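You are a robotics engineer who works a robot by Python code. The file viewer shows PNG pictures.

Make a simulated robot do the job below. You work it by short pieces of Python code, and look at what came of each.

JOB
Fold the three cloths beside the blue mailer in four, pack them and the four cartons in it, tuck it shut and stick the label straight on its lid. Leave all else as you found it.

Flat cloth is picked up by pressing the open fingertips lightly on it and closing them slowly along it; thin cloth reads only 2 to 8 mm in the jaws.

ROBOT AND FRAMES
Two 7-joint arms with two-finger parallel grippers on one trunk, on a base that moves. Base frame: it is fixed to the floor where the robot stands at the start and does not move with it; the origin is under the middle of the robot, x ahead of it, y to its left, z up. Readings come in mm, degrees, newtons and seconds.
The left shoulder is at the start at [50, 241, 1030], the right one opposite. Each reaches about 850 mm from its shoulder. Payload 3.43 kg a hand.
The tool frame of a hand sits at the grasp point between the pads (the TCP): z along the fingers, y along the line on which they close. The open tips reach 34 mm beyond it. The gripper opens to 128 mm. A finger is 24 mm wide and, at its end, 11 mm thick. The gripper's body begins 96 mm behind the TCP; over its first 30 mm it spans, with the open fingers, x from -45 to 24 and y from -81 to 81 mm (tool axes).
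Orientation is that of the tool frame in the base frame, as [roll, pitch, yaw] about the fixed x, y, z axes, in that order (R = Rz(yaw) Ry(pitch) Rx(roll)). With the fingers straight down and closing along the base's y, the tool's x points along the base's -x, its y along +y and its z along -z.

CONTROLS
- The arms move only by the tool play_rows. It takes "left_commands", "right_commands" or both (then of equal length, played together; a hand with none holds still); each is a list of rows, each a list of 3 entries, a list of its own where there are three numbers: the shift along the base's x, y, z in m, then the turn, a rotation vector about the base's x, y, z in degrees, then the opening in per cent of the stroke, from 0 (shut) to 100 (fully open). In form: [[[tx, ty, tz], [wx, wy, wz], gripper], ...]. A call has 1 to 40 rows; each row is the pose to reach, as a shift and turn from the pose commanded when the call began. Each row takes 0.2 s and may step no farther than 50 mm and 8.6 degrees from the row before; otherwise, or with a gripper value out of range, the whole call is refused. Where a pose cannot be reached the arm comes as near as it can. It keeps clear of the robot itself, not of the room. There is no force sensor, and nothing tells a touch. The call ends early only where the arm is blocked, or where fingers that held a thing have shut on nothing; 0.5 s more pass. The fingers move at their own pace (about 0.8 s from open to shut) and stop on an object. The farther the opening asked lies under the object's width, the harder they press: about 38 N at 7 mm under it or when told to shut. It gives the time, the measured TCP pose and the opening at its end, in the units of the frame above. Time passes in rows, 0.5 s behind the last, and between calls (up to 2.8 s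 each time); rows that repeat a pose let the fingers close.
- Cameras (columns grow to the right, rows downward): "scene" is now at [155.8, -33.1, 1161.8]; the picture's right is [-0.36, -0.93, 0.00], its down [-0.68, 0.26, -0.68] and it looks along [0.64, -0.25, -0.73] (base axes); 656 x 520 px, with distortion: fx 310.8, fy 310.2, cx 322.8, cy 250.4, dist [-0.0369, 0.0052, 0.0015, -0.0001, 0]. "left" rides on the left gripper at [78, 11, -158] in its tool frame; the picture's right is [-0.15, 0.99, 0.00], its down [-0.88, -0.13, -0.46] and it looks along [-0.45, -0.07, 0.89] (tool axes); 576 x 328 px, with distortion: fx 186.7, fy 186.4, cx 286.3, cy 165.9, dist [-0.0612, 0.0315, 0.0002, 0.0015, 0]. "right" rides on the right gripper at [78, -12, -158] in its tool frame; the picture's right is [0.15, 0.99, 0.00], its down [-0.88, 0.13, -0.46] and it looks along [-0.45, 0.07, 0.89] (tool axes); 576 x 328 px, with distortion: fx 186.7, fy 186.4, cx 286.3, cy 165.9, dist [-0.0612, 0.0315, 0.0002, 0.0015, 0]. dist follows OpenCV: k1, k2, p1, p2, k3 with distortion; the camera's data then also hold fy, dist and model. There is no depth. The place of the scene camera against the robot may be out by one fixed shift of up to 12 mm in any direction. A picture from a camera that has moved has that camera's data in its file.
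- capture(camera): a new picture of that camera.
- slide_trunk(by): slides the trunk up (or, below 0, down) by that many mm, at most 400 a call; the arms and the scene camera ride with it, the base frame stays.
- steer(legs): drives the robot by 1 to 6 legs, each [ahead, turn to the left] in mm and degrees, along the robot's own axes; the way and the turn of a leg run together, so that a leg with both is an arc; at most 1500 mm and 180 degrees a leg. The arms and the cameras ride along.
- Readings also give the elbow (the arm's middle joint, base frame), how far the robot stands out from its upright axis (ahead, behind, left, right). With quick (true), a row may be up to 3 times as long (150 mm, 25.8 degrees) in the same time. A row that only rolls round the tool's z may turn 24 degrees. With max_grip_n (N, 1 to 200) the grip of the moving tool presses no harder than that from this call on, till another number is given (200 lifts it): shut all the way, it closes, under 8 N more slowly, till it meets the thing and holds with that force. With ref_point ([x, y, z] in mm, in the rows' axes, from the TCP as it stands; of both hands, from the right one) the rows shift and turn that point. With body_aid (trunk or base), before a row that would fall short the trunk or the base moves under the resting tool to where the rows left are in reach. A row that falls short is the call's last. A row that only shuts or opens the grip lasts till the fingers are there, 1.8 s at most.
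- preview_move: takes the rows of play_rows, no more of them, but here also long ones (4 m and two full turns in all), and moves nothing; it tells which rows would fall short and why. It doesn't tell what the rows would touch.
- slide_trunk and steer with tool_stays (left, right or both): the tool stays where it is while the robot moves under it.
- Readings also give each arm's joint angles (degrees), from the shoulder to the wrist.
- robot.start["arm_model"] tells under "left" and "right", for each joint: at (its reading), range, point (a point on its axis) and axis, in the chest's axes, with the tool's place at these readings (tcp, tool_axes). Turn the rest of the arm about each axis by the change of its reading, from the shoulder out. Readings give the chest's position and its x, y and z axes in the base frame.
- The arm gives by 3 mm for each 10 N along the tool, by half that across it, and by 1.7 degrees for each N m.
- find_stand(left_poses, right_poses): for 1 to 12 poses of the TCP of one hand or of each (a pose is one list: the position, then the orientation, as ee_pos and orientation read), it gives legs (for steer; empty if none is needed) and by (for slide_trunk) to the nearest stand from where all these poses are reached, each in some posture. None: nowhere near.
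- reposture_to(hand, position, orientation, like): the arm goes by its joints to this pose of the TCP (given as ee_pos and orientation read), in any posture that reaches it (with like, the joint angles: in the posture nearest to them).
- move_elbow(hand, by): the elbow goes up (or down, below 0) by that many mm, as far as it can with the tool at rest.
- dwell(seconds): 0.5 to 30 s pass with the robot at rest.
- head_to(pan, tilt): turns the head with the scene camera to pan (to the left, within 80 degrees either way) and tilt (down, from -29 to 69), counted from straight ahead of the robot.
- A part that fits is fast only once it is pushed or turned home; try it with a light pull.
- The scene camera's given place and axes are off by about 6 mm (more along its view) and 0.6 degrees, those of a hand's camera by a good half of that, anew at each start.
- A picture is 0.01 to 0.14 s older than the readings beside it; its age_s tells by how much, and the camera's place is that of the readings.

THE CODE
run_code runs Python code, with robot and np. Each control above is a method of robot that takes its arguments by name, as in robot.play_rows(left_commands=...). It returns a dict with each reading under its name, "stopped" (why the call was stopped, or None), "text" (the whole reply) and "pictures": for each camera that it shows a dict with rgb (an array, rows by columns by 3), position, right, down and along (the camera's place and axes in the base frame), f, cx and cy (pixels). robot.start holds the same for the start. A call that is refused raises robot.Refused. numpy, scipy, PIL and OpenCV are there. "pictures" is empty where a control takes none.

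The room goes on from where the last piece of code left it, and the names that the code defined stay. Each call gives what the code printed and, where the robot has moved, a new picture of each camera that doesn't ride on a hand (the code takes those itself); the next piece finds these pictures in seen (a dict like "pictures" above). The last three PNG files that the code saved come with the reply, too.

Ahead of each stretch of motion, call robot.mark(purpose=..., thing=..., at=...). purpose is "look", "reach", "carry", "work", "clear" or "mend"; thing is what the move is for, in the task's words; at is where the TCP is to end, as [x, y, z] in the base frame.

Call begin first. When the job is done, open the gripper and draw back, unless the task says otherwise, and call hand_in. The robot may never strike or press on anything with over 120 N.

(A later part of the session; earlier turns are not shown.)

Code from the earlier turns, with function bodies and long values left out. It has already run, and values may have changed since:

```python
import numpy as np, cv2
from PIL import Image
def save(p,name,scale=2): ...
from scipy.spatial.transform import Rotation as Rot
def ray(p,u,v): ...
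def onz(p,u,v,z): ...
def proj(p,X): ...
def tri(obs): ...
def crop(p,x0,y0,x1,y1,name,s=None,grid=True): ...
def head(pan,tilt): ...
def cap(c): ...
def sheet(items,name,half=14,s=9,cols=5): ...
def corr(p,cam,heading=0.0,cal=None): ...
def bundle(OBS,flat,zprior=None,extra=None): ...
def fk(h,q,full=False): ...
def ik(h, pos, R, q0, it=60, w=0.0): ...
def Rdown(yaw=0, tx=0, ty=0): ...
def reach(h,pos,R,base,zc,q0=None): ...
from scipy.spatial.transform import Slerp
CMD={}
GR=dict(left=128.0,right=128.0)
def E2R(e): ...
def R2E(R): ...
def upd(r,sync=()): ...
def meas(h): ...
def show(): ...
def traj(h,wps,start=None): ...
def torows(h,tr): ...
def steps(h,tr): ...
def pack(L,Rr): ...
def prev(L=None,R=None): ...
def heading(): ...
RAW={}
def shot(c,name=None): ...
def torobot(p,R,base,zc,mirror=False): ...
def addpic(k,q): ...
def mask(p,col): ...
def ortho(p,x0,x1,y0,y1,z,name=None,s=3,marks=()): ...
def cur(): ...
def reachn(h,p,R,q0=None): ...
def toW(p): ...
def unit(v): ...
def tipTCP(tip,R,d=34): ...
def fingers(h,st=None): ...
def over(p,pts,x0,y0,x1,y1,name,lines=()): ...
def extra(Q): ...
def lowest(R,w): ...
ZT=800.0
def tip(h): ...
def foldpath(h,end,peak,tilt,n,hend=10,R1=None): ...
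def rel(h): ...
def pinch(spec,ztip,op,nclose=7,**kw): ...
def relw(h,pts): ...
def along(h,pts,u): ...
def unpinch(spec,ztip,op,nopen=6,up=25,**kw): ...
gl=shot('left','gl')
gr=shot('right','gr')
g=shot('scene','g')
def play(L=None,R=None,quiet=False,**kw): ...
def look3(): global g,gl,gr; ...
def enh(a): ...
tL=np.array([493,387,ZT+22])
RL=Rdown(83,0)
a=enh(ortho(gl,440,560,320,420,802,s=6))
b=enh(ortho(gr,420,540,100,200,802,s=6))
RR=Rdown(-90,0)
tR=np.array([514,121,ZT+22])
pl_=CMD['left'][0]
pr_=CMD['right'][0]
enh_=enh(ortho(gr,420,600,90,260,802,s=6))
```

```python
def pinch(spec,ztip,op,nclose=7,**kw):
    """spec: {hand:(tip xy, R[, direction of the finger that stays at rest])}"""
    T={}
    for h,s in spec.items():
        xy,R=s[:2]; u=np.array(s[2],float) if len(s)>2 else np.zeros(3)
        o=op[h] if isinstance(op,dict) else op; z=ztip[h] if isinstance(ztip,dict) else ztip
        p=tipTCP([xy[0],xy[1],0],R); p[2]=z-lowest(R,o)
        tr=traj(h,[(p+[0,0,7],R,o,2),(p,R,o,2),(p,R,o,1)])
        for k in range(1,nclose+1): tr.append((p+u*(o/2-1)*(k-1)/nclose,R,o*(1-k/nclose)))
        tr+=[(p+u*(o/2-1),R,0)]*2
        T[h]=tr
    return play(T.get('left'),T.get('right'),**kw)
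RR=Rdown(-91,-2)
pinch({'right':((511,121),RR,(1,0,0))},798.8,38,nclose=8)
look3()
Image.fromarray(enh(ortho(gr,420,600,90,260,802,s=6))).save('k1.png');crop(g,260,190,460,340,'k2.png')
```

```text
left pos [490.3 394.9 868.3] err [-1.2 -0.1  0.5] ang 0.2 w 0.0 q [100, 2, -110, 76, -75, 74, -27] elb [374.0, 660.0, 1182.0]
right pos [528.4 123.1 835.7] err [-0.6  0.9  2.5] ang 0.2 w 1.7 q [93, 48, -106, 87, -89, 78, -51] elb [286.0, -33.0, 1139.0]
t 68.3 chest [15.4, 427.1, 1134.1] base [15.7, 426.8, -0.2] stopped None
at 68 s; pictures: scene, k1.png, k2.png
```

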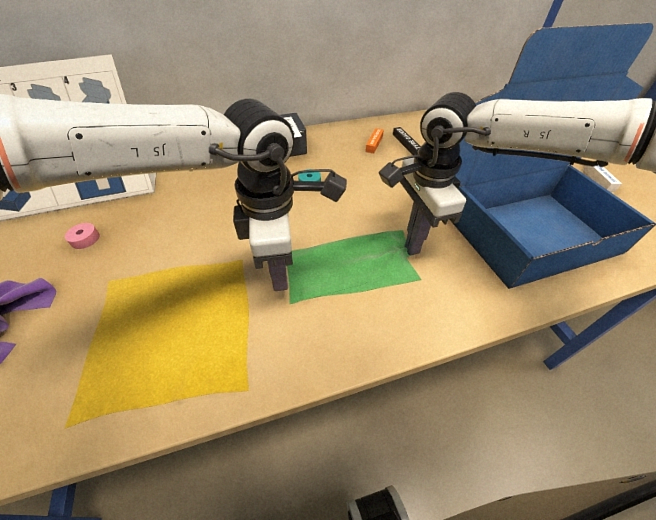

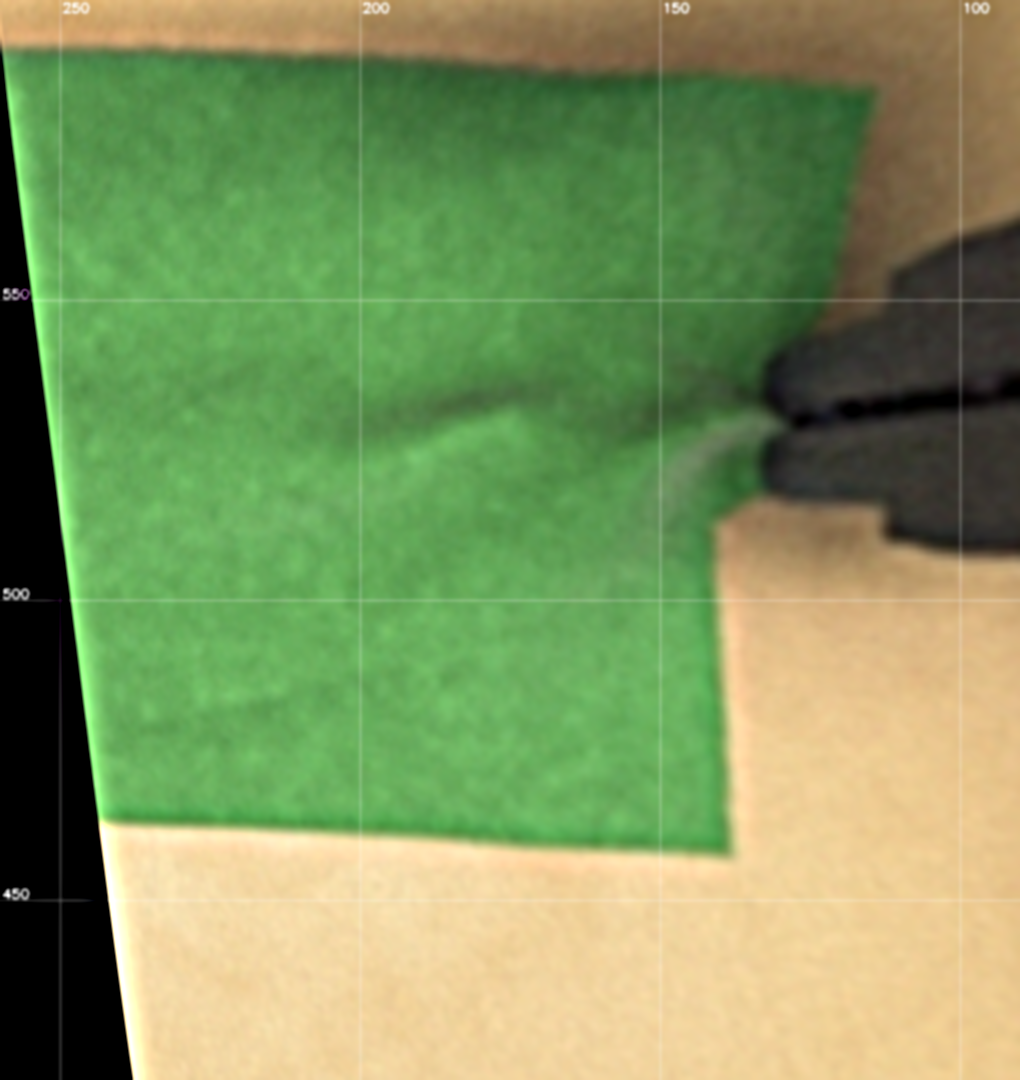

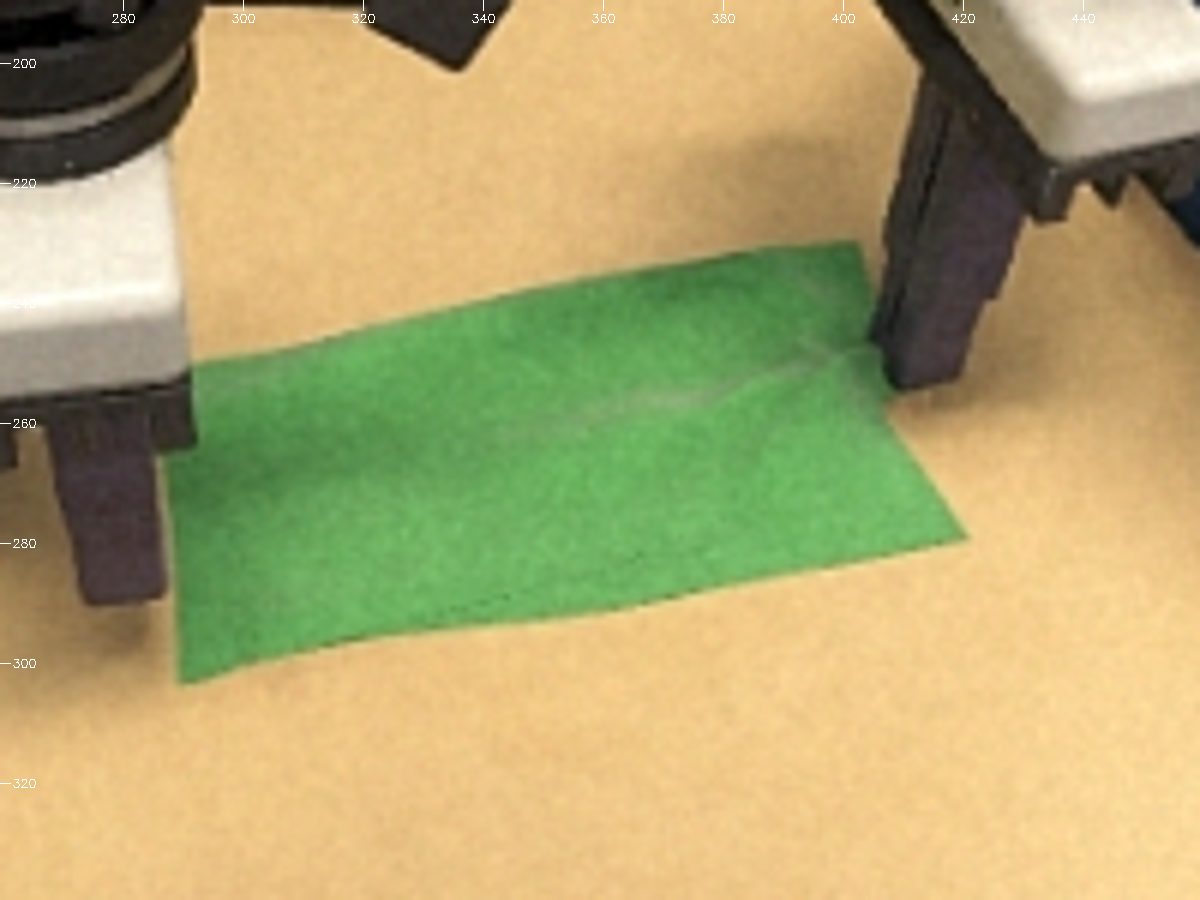

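```python
RR=CMD['right'][1]
play(R=traj('right',[(tipTCP((533,124,ZT+25),RR),None,None,2),(tipTCP((535,130,ZT+62),RR),None,None,2)]))
look3()
Image.fromarray(enh(ortho(gr,420,600,90,260,802,s=6))).save('k1.png');crop(g,260,190,460,340,'k2.png');Image.fromarray(enh(ortho(gl,420,620,240,420,802,s=4))).save('k3.png')
```

```text
left pos [490.7 394.7 868. ] err [-0.8 -0.3  0.2] ang 0.3 w 0.0 q [100, 2, -110, 76, -75, 74, -27] elb [374.0, 660.0, 1182.0]
right pos [534.  132.1 895.5] err [-1.   0.9 -0.5] ang 0.2 w 1.7 q [98, 47, -102, 86, -86, 85, -50] elb [288.0, -29.0, 1161.0]
t 69.6 chest [16.0, 426.8, 1134.1] base [15.6, 426.8, -0.2] stopped None
at 70 s; pictures: scene, k1.png, k2.png, k3.png
```

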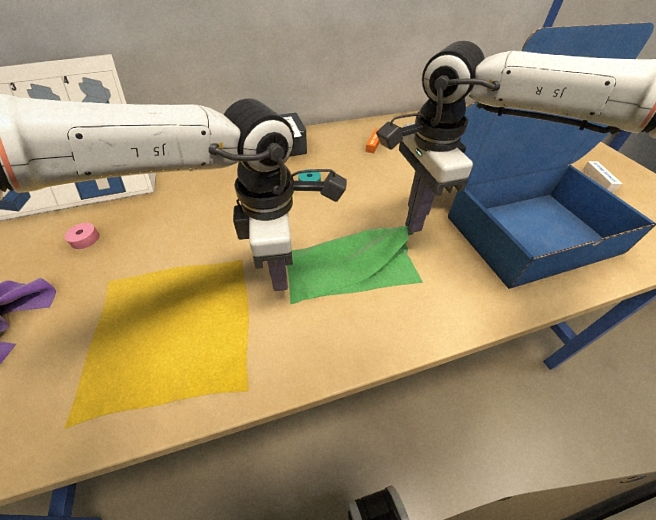

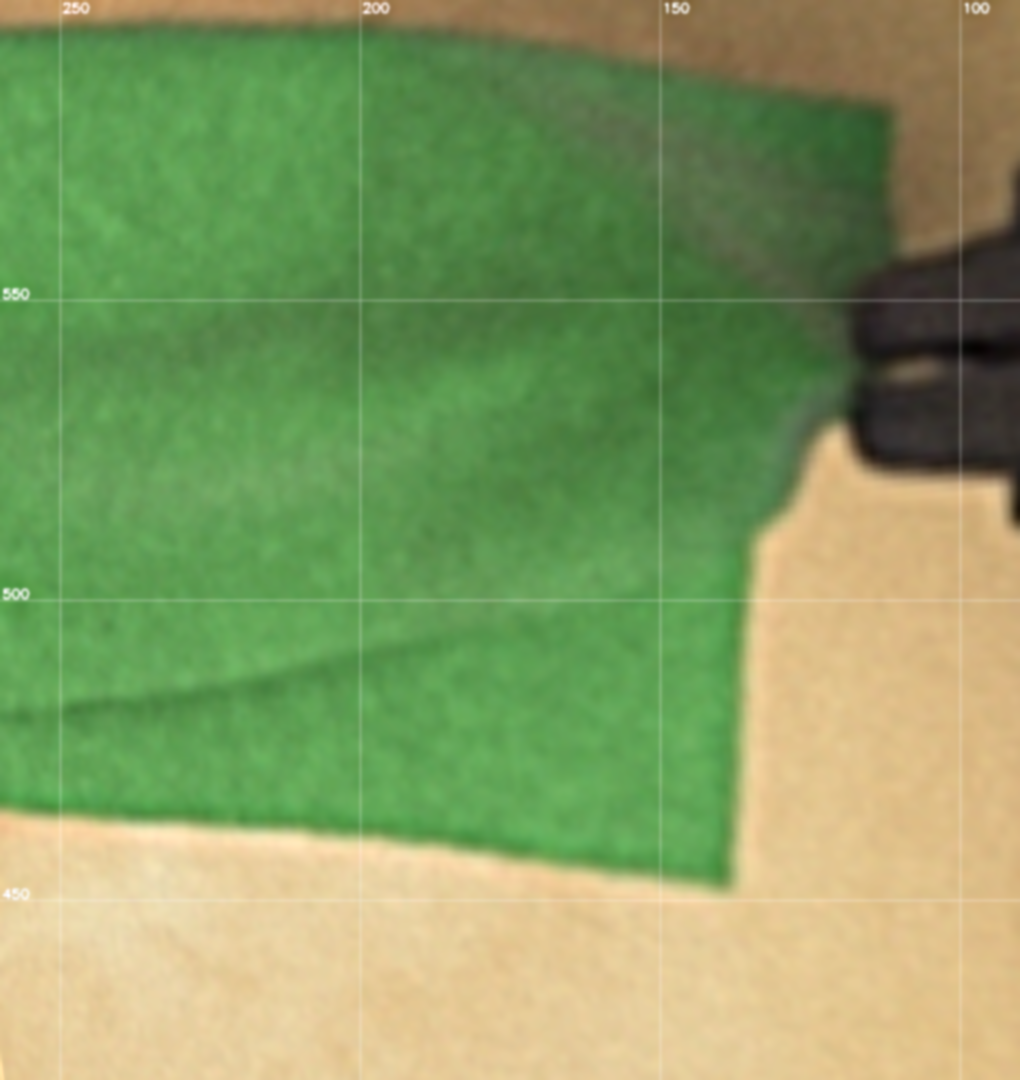

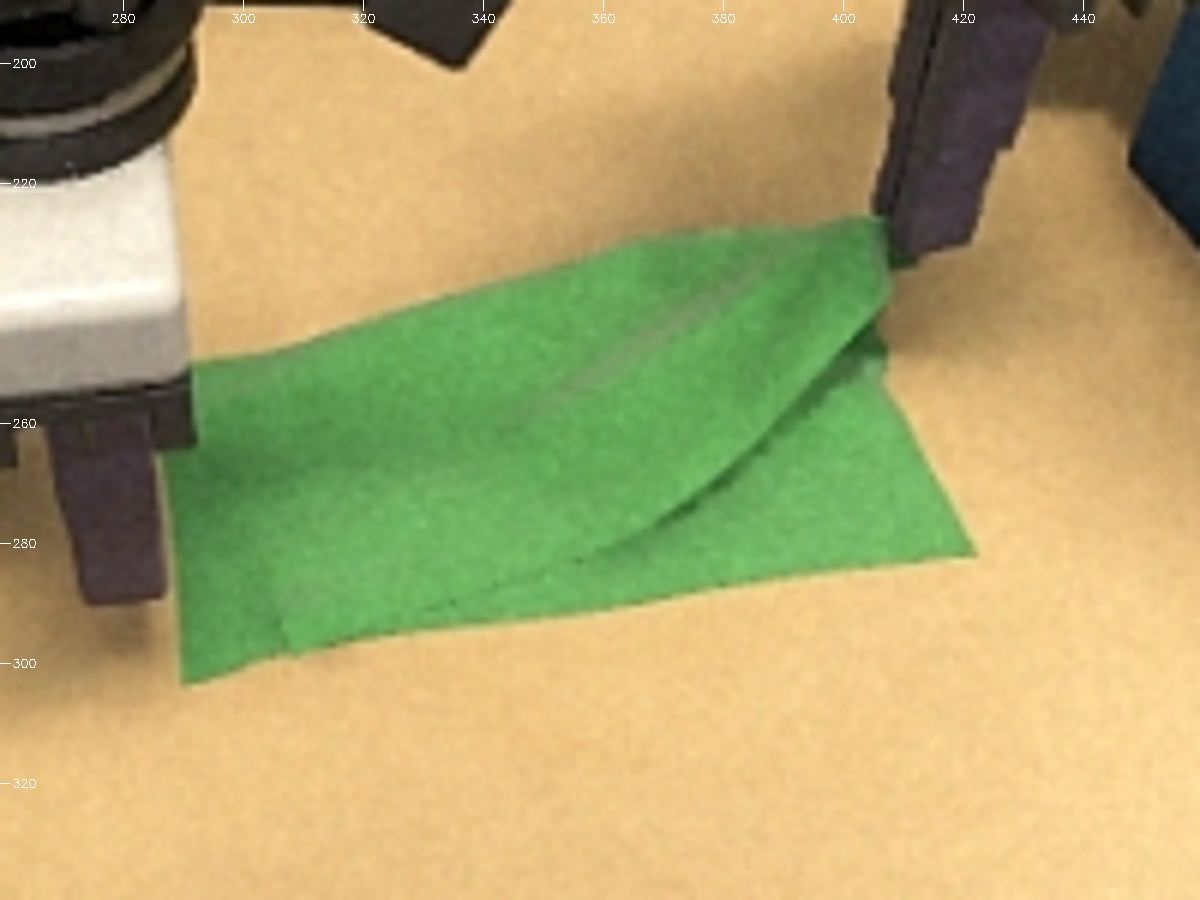

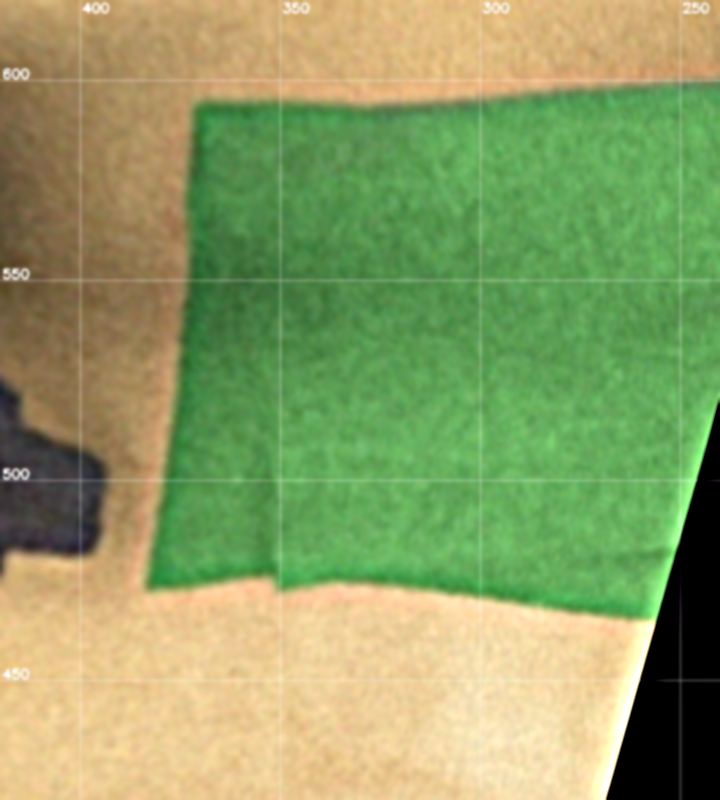

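```python
RR2=Rdown(-95,0)
play(R=traj('right',[(tipTCP((517,136,ZT+42),RR),None,None,2),(tipTCP((501,139,ZT+16),RR2),RR2,None,2),(tipTCP((498,139,ZT+8),RR2),None,None,1)]))
look3()
Image.fromarray(enh(ortho(gr,420,600,90,260,802,s=5))).save('k1.png');crop(g,260,190,460,340,'k2.png');Image.fromarray(enh(ortho(gl,420,620,240,420,802,s=4))).save('k3.png')
```

```text
left pos [490.7 394.8 867.9] err [-0.8 -0.2  0.1] ang 0.2 w 0.0 q [100, 2, -110, 76, -75, 74, -27] elb [374.0, 660.0, 1181.0]
right pos [497.5 139.9 841.6] err [-0.5  0.9 -0.4] ang 0.3 w 1.7 q [93, 52, -104, 96, -89, 78, -41] elb [271.0, -47.0, 1140.0]
t 70.9 chest [16.0, 426.8, 1134.1] base [15.7, 426.8, -0.2] stopped None
at 71 s; pictures: scene, k1.png, k2.png, k3.png
```

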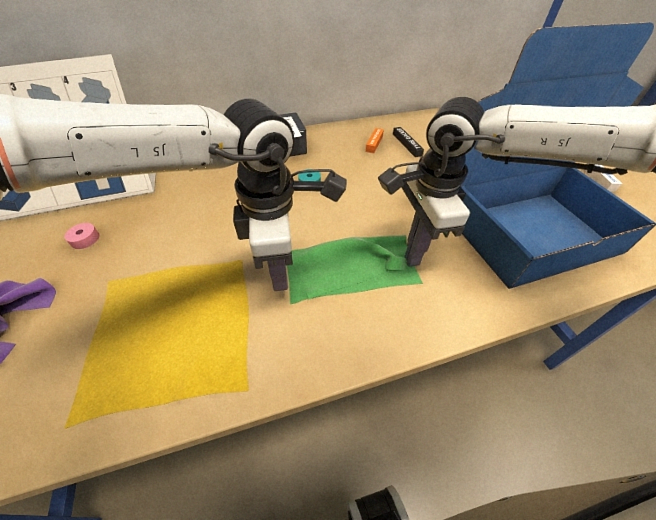

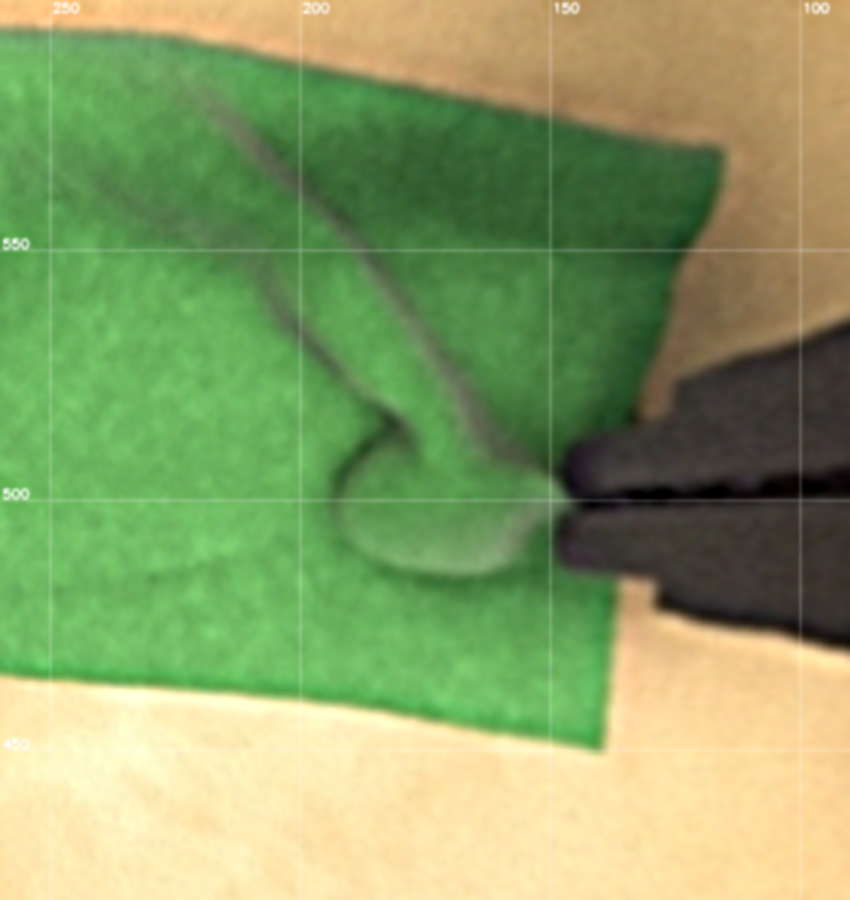

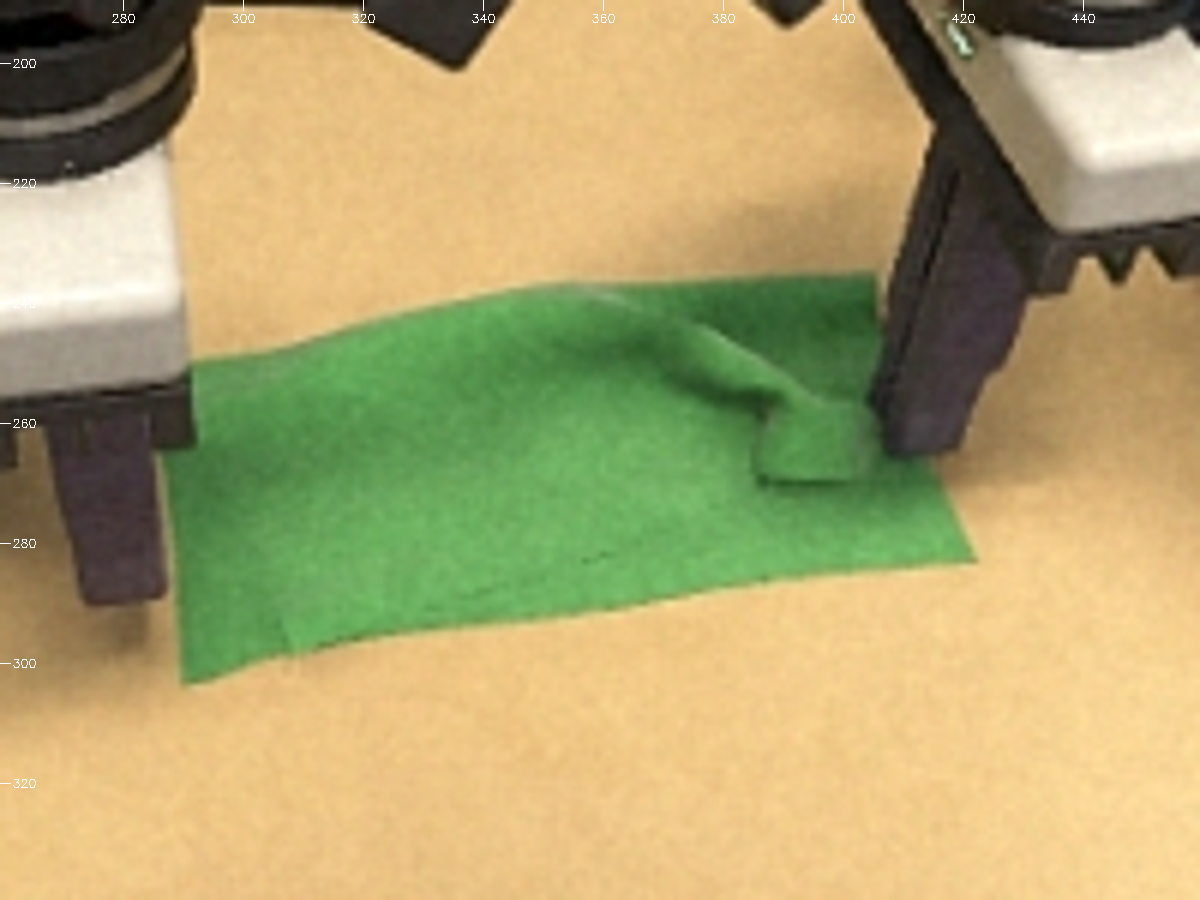

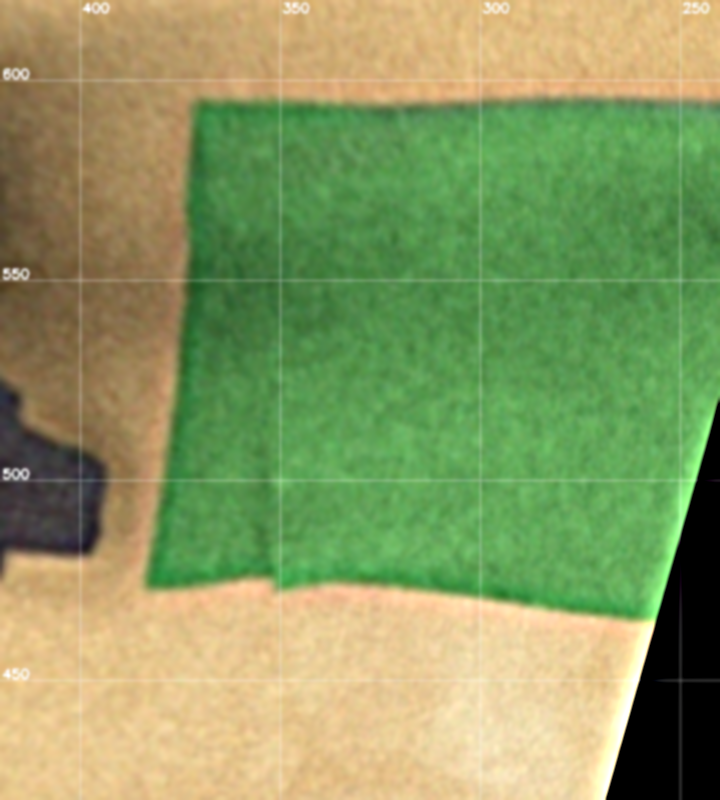

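```python
RL=Rdown(85,-9); RR=CMD['right'][1]
def at(xy,ztip,R,w=0):
    p=tipTCP([xy[0],xy[1],0],R); p[2]=ztip-lowest(R,w); return p
a0=at((487,334),801.2,RL); a1=at((488,364),801.2,RL)
pr0=at(tip('right')[:2],799.3,RR)
L=traj('left',[(a0+[0,20,25],RL,0,3),(a0+[0,0,6],RL,0,2),(a0,RL,0,2),(a0,RL,0,1),(a1,RL,0,6)])
R=traj('right',[(pr0,RR,0,4),(pr0,RR,0,10)])
robot.mark(purpose='mend',thing='the green cloth',at=a1.round().tolist())
play(L,R)
look3()
Image.fromarray(enh(ortho(gr,420,600,90,260,802,s=5))).save('k1.png');crop(g,260,190,460,340,'k2.png');Image.fromarray(enh(ortho(gl,420,620,240,420,802,s=4))).save('k3.png')
```

```text
left pos [486.7 369.  836.8] err [-1.3 -0.3  0.2] ang 0.5 w 0.0 q [95, 4, -109, 78, -78, 65, -24] elb [377.0, 671.0, 1154.0]
right pos [498.  140.4 835.6] err [0.  1.4 2.3] ang 0.1 w 1.7 q [92, 51, -104, 95, -90, 78, -41] elb [272.0, -46.0, 1137.0]
t 74.2 chest [15.6, 426.9, 1134.1] base [15.6, 426.8, -0.2] stopped None
at 74 s; pictures: scene, k1.png, k2.png, k3.png
```

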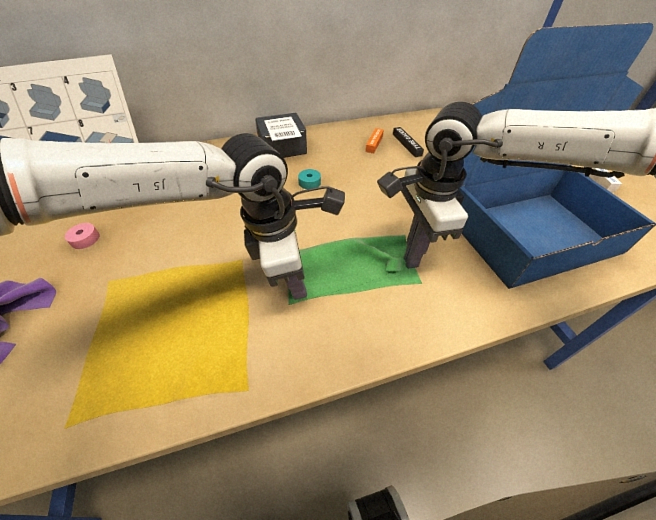

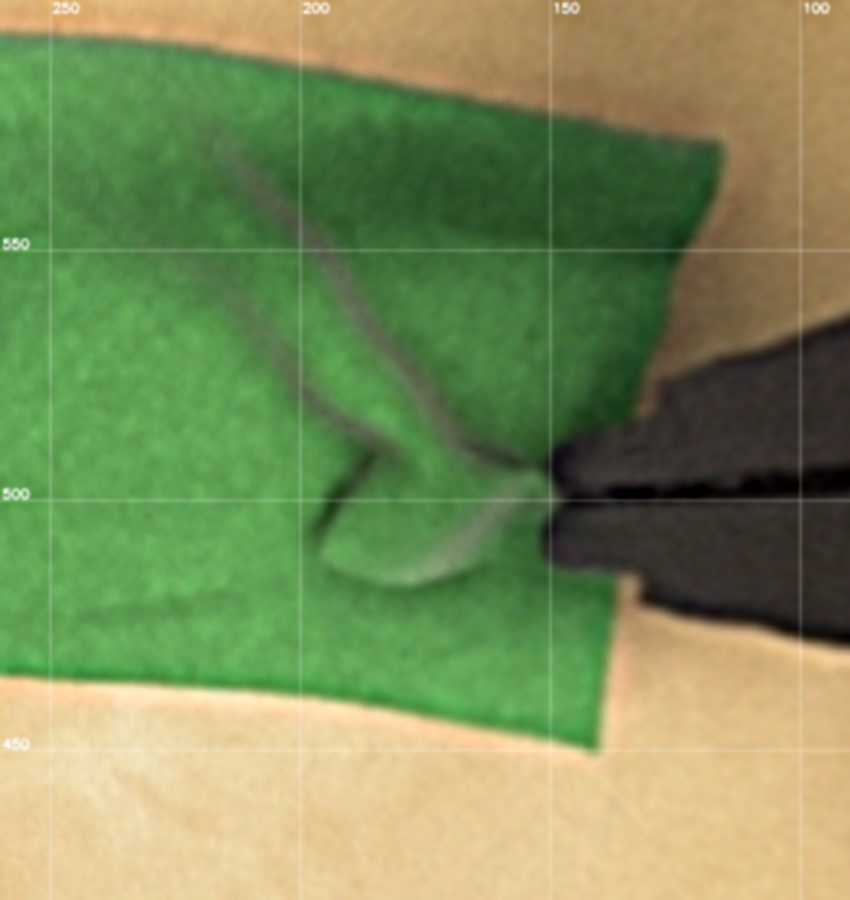

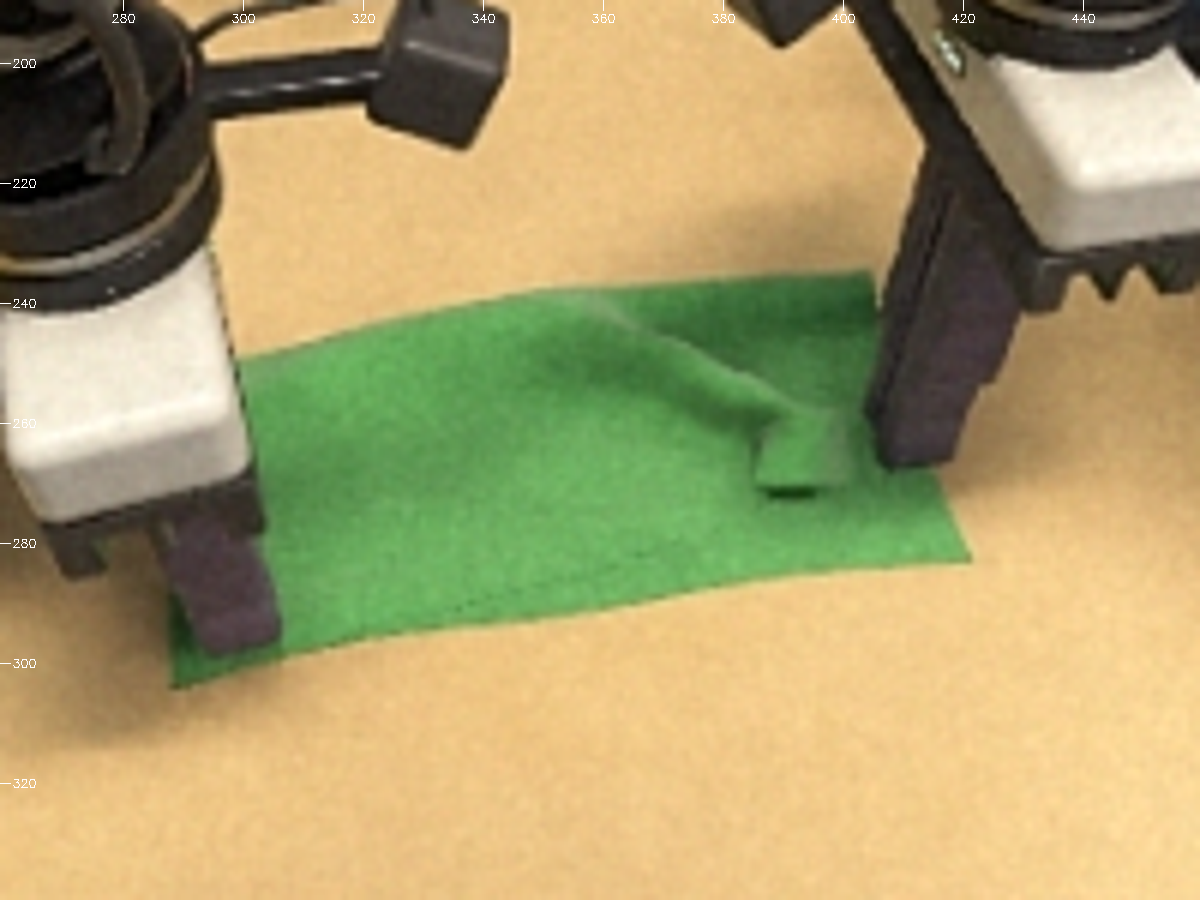

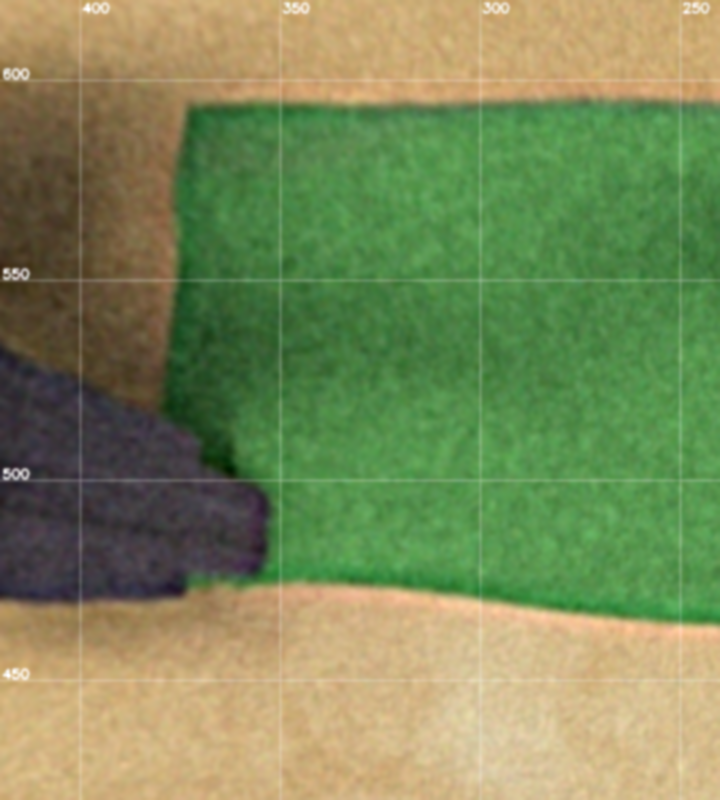

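```python
a0=at((487,344),799.4,RL); a1=at((488,369),799.4,RL)
L=traj('left',[(CMD['left'][0]+[0,-6,8],RL,0,1),(a0+[0,0,7],RL,0,2),(a0,RL,0,2),(a0,RL,0,1),(a1,RL,0,6)])
play(L)
look3()
Image.fromarray(enh(ortho(gr,420,600,90,260,802,s=5))).save('k1.png');crop(g,260,190,460,340,'k2.png');Image.fromarray(enh(ortho(gl,420,620,240,420,802,s=4))).save('k3.png')
```

```text
left pos [486.8 372.9 836.6] err [-1.2 -1.4  1.8] ang 0.4 w 0.0 q [95, 5, -110, 79, -78, 64, -24] elb [377.0, 675.0, 1158.0]
right pos [498.1 140.7 835.6] err [0.1 1.7 2.3] ang 0.1 w 1.7 q [92, 51, -104, 95, -90, 77, -42] elb [272.0, -46.0, 1138.0]
t 76.9 chest [15.5, 427.0, 1135.6] base [15.7, 426.8, -0.2] stopped None
at 77 s; pictures: scene, k1.png, k2.png, k3.png
```

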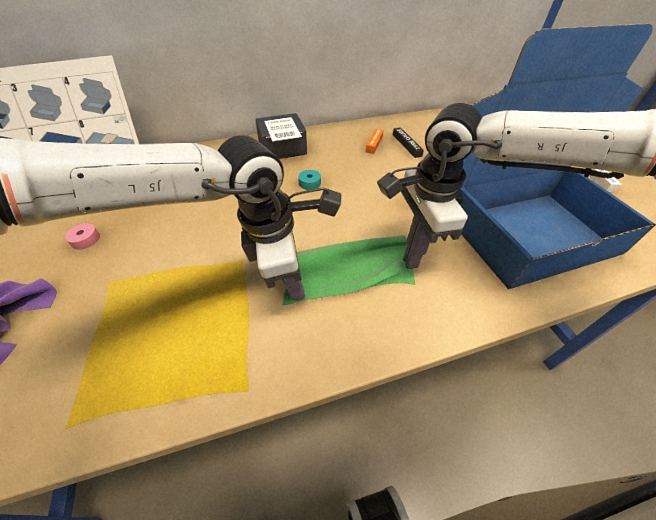

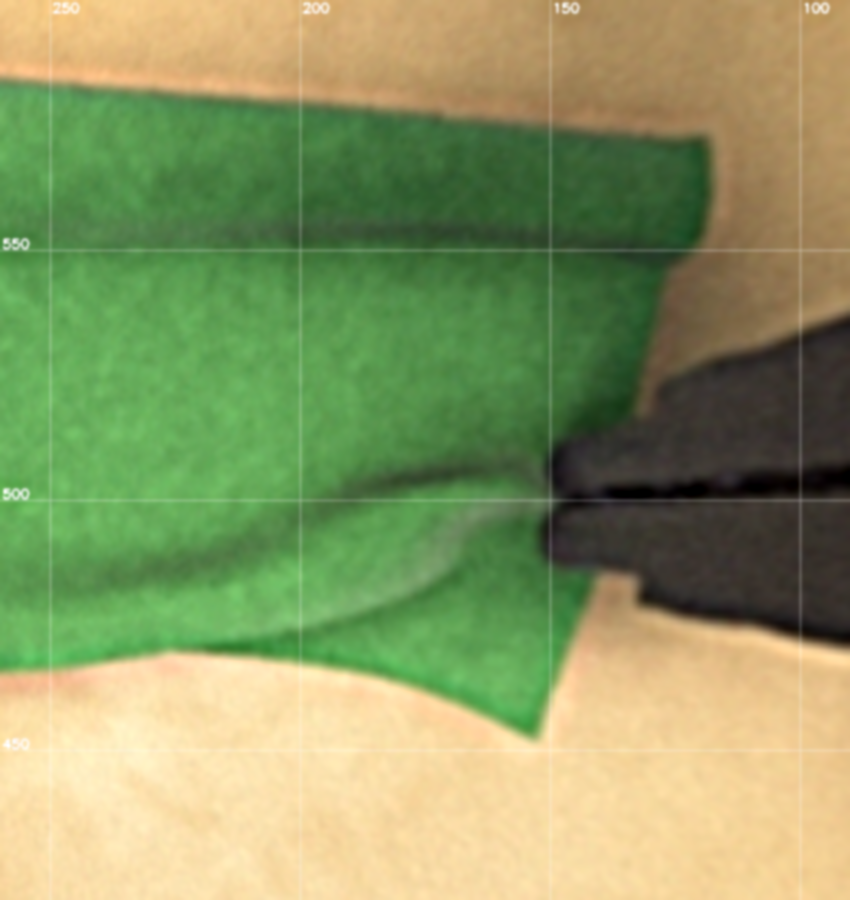

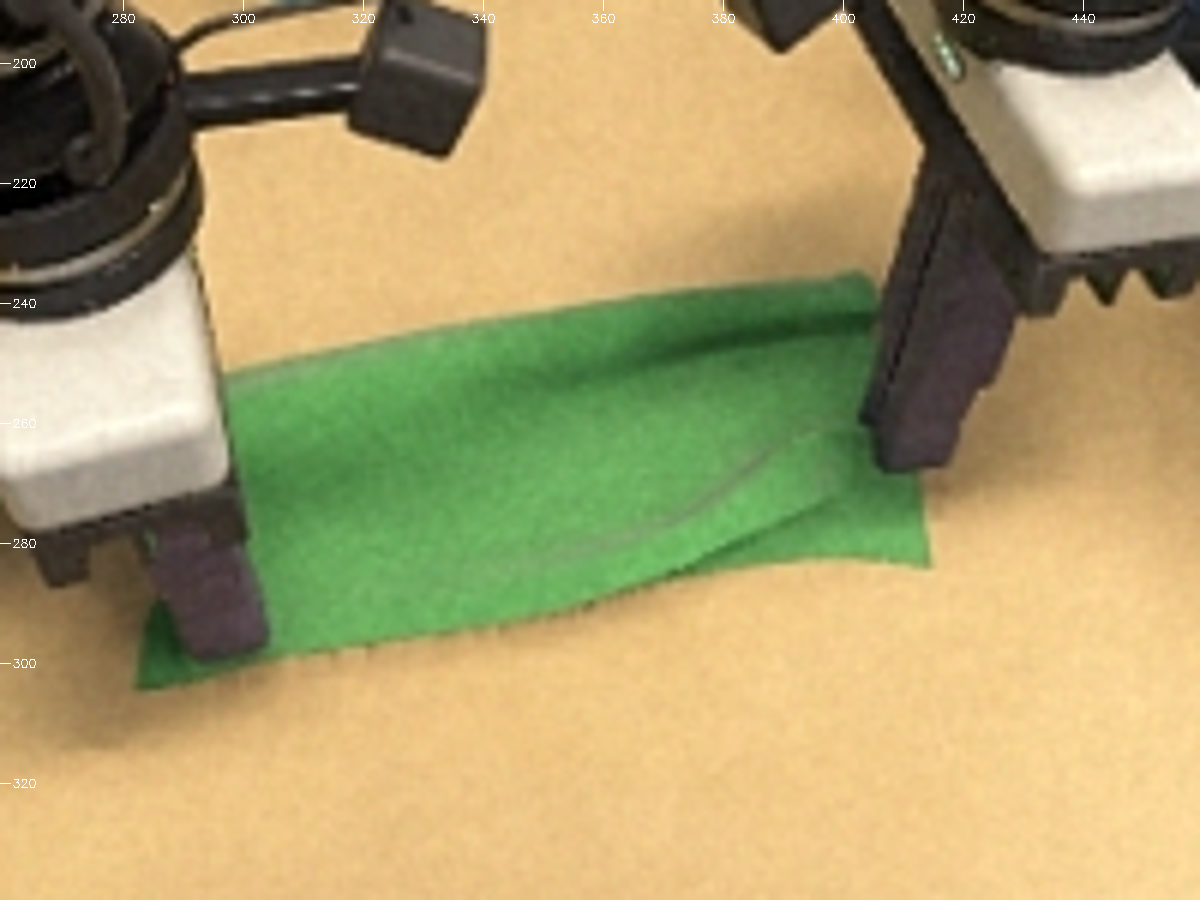

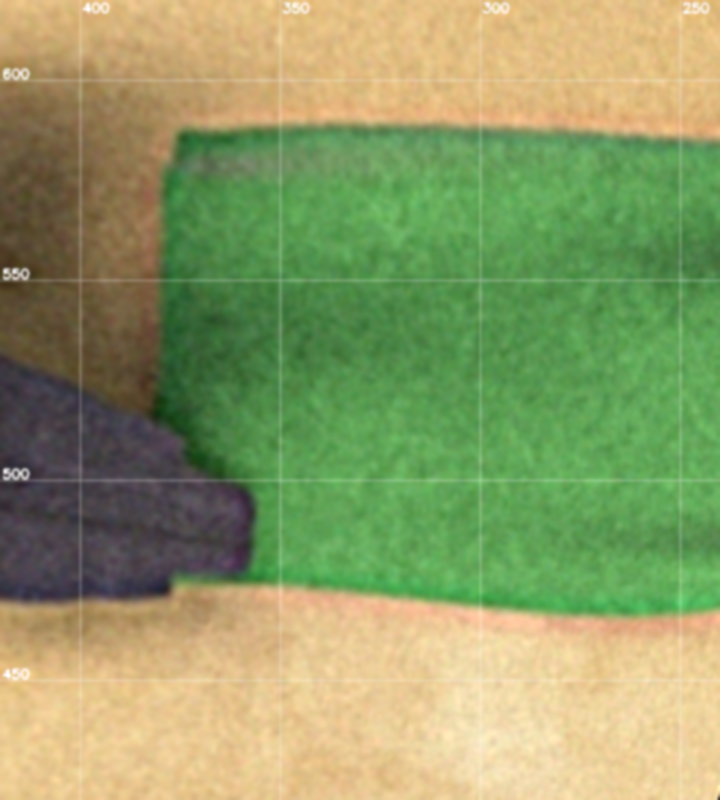

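```python
u=np.array([-np.cos(np.radians(5)),np.sin(np.radians(5)),0])
p=CMD['right'][0].copy();RR=CMD['right'][1];o=38;p1=p+u*o/2
R=[(p+(p1-p)*max(0,(k-1))/7,RR,2+(o-2)*k/7) for k in range(1,8)]+[(p1,RR,o),(p1,RR,o),(p1+[0,0,12],RR,o),(p1+[0,0,35],RR,o)]
p=CMD['left'][0];L=[(p+[0,0,8],RL,0),(p+[0,4,22],RL,0),(p+[0,10,35],RL,0)]
play(L,R)
look3()
Image.fromarray(enh(ortho(gr,420,600,90,260,802,s=5))).save('k1.png');crop(g,260,190,460,340,'k2.png');Image.fromarray(enh(ortho(gl,420,620,240,420,802,s=4))).save('k3.png')
```

```text
left pos [487.5 384.2 869.6] err [-0.5 -0.1 -0.2] ang 0.6 w 0.0 q [99, 8, -108, 81, -76, 67, -24] elb [374.0, 689.0, 1176.0]
right pos [478.7 141.4 868.5] err [-0.4  0.7  0.2] ang 0.2 w 38.4 q [95, 55, -102, 102, -89, 81, -39] elb [257.0, -58.0, 1148.0]
t 79.8 chest [16.0, 426.8, 1135.4] base [15.6, 426.8, -0.2] stopped None
at 80 s; pictures: scene, k1.png, k2.png, k3.png
```

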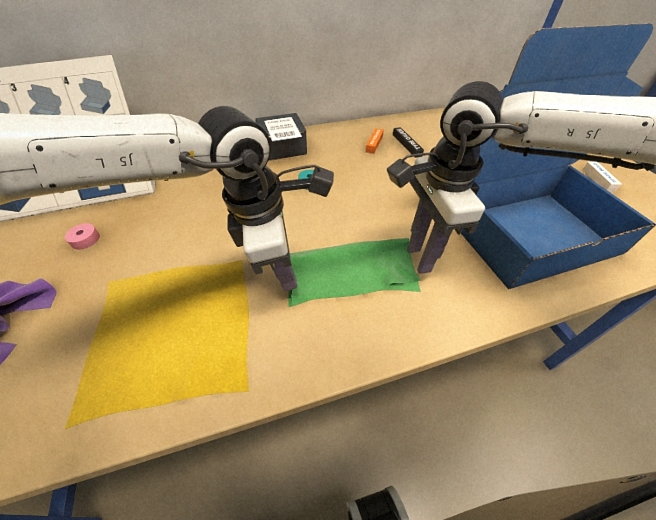

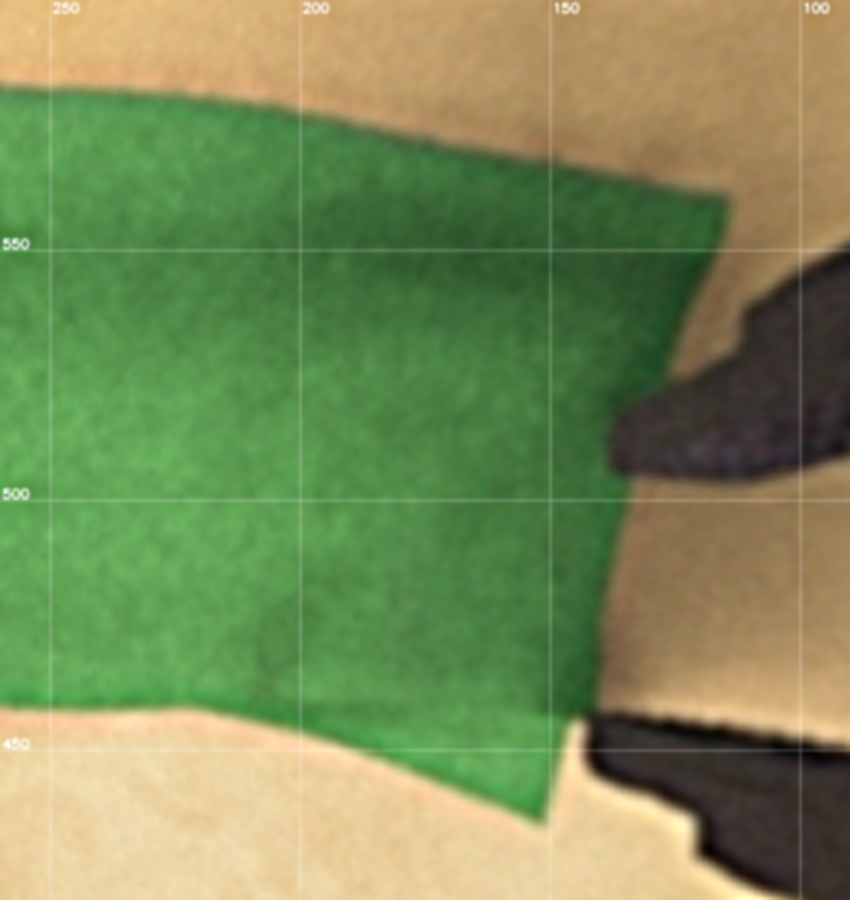

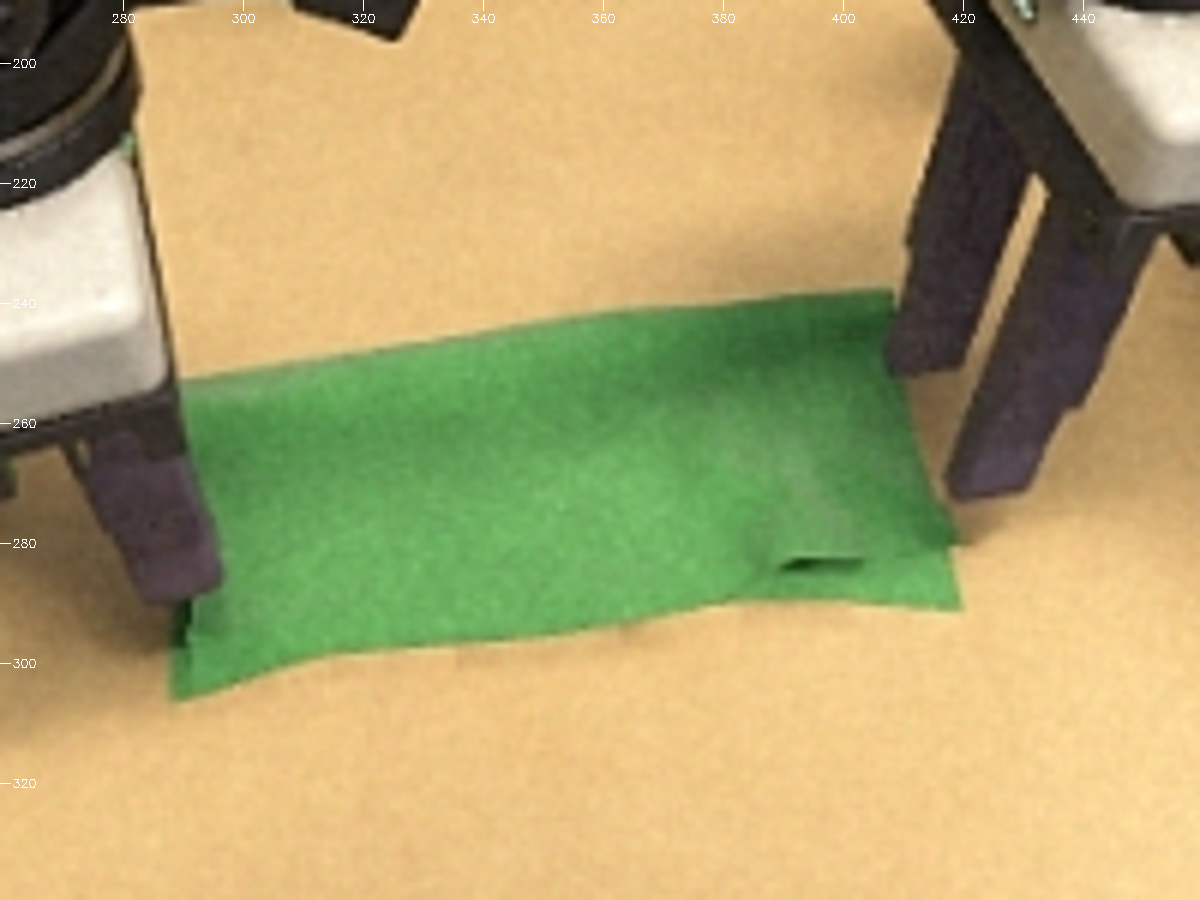

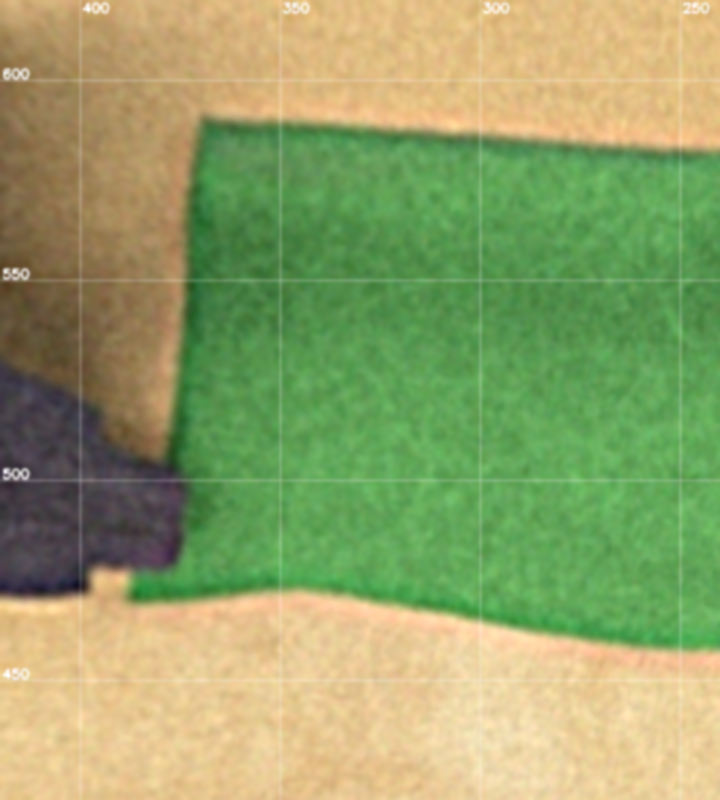

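```python
RL=Rdown(86,-4); RR=Rdown(-94,4)
pL=tipTCP((486,697,ZT+24),RL); pR=tipTCP((472,472,ZT+24),RR)
robot.mark(purpose='reach',thing='the yellow cloth',at=pL.round().tolist())
def glide(h,p,R,g,n,lift=20,ease=True):
    p0,R0=CMD[h];g0=GR[h];sl=Slerp([0,1],Rot.from_matrix([R0,R]));out=[]
    for k in range(1,n+1):
        u=k/n; s=0.5*u+0.5*(0.5-0.5*np.cos(np.pi*u)) if ease else u
        out.append((p0+(np.array(p,float)-p0)*s+[0,0,lift*np.sin(np.pi*u)],sl(u).as_matrix(),g0+(g-g0)*u))
    return out
play(glide('left',pL,RL,42,10),glide('right',pR,RR,42,10))
r=robot.head_to(pan=25,tilt=50); upd(r)
look3(); RAW['pur_l']=gl; RAW['pur_s']=g
Image.fromarray(np.hstack([enh(ortho(gl,330,630,580,760,801,s=3)),enh(ortho(gr,330,630,420,600,801,s=3))])).save('k1.png');save(gl,'k2.png')
```

```text
left pos [485.2 699.6 858.4] err [-0.8  0.2  0.5] ang 0.3 w 42.0 q [103, 53, -115, 100, -82, 72, -50] elb [264.0, 905.0, 1173.0]
right pos [471.3 470.3 857.7] err [-0.7  0.7 -0.2] ang 0.5 w 41.4 q [91, 6, -99, 81, -86, 78, -11] elb [375.0, 174.0, 1138.0]
t 82.2 chest [15.9, 426.5, 1135.2] base [15.6, 426.8, -0.2] stopped None
at 84 s; pictures: scene, k1.png, k2.png
```

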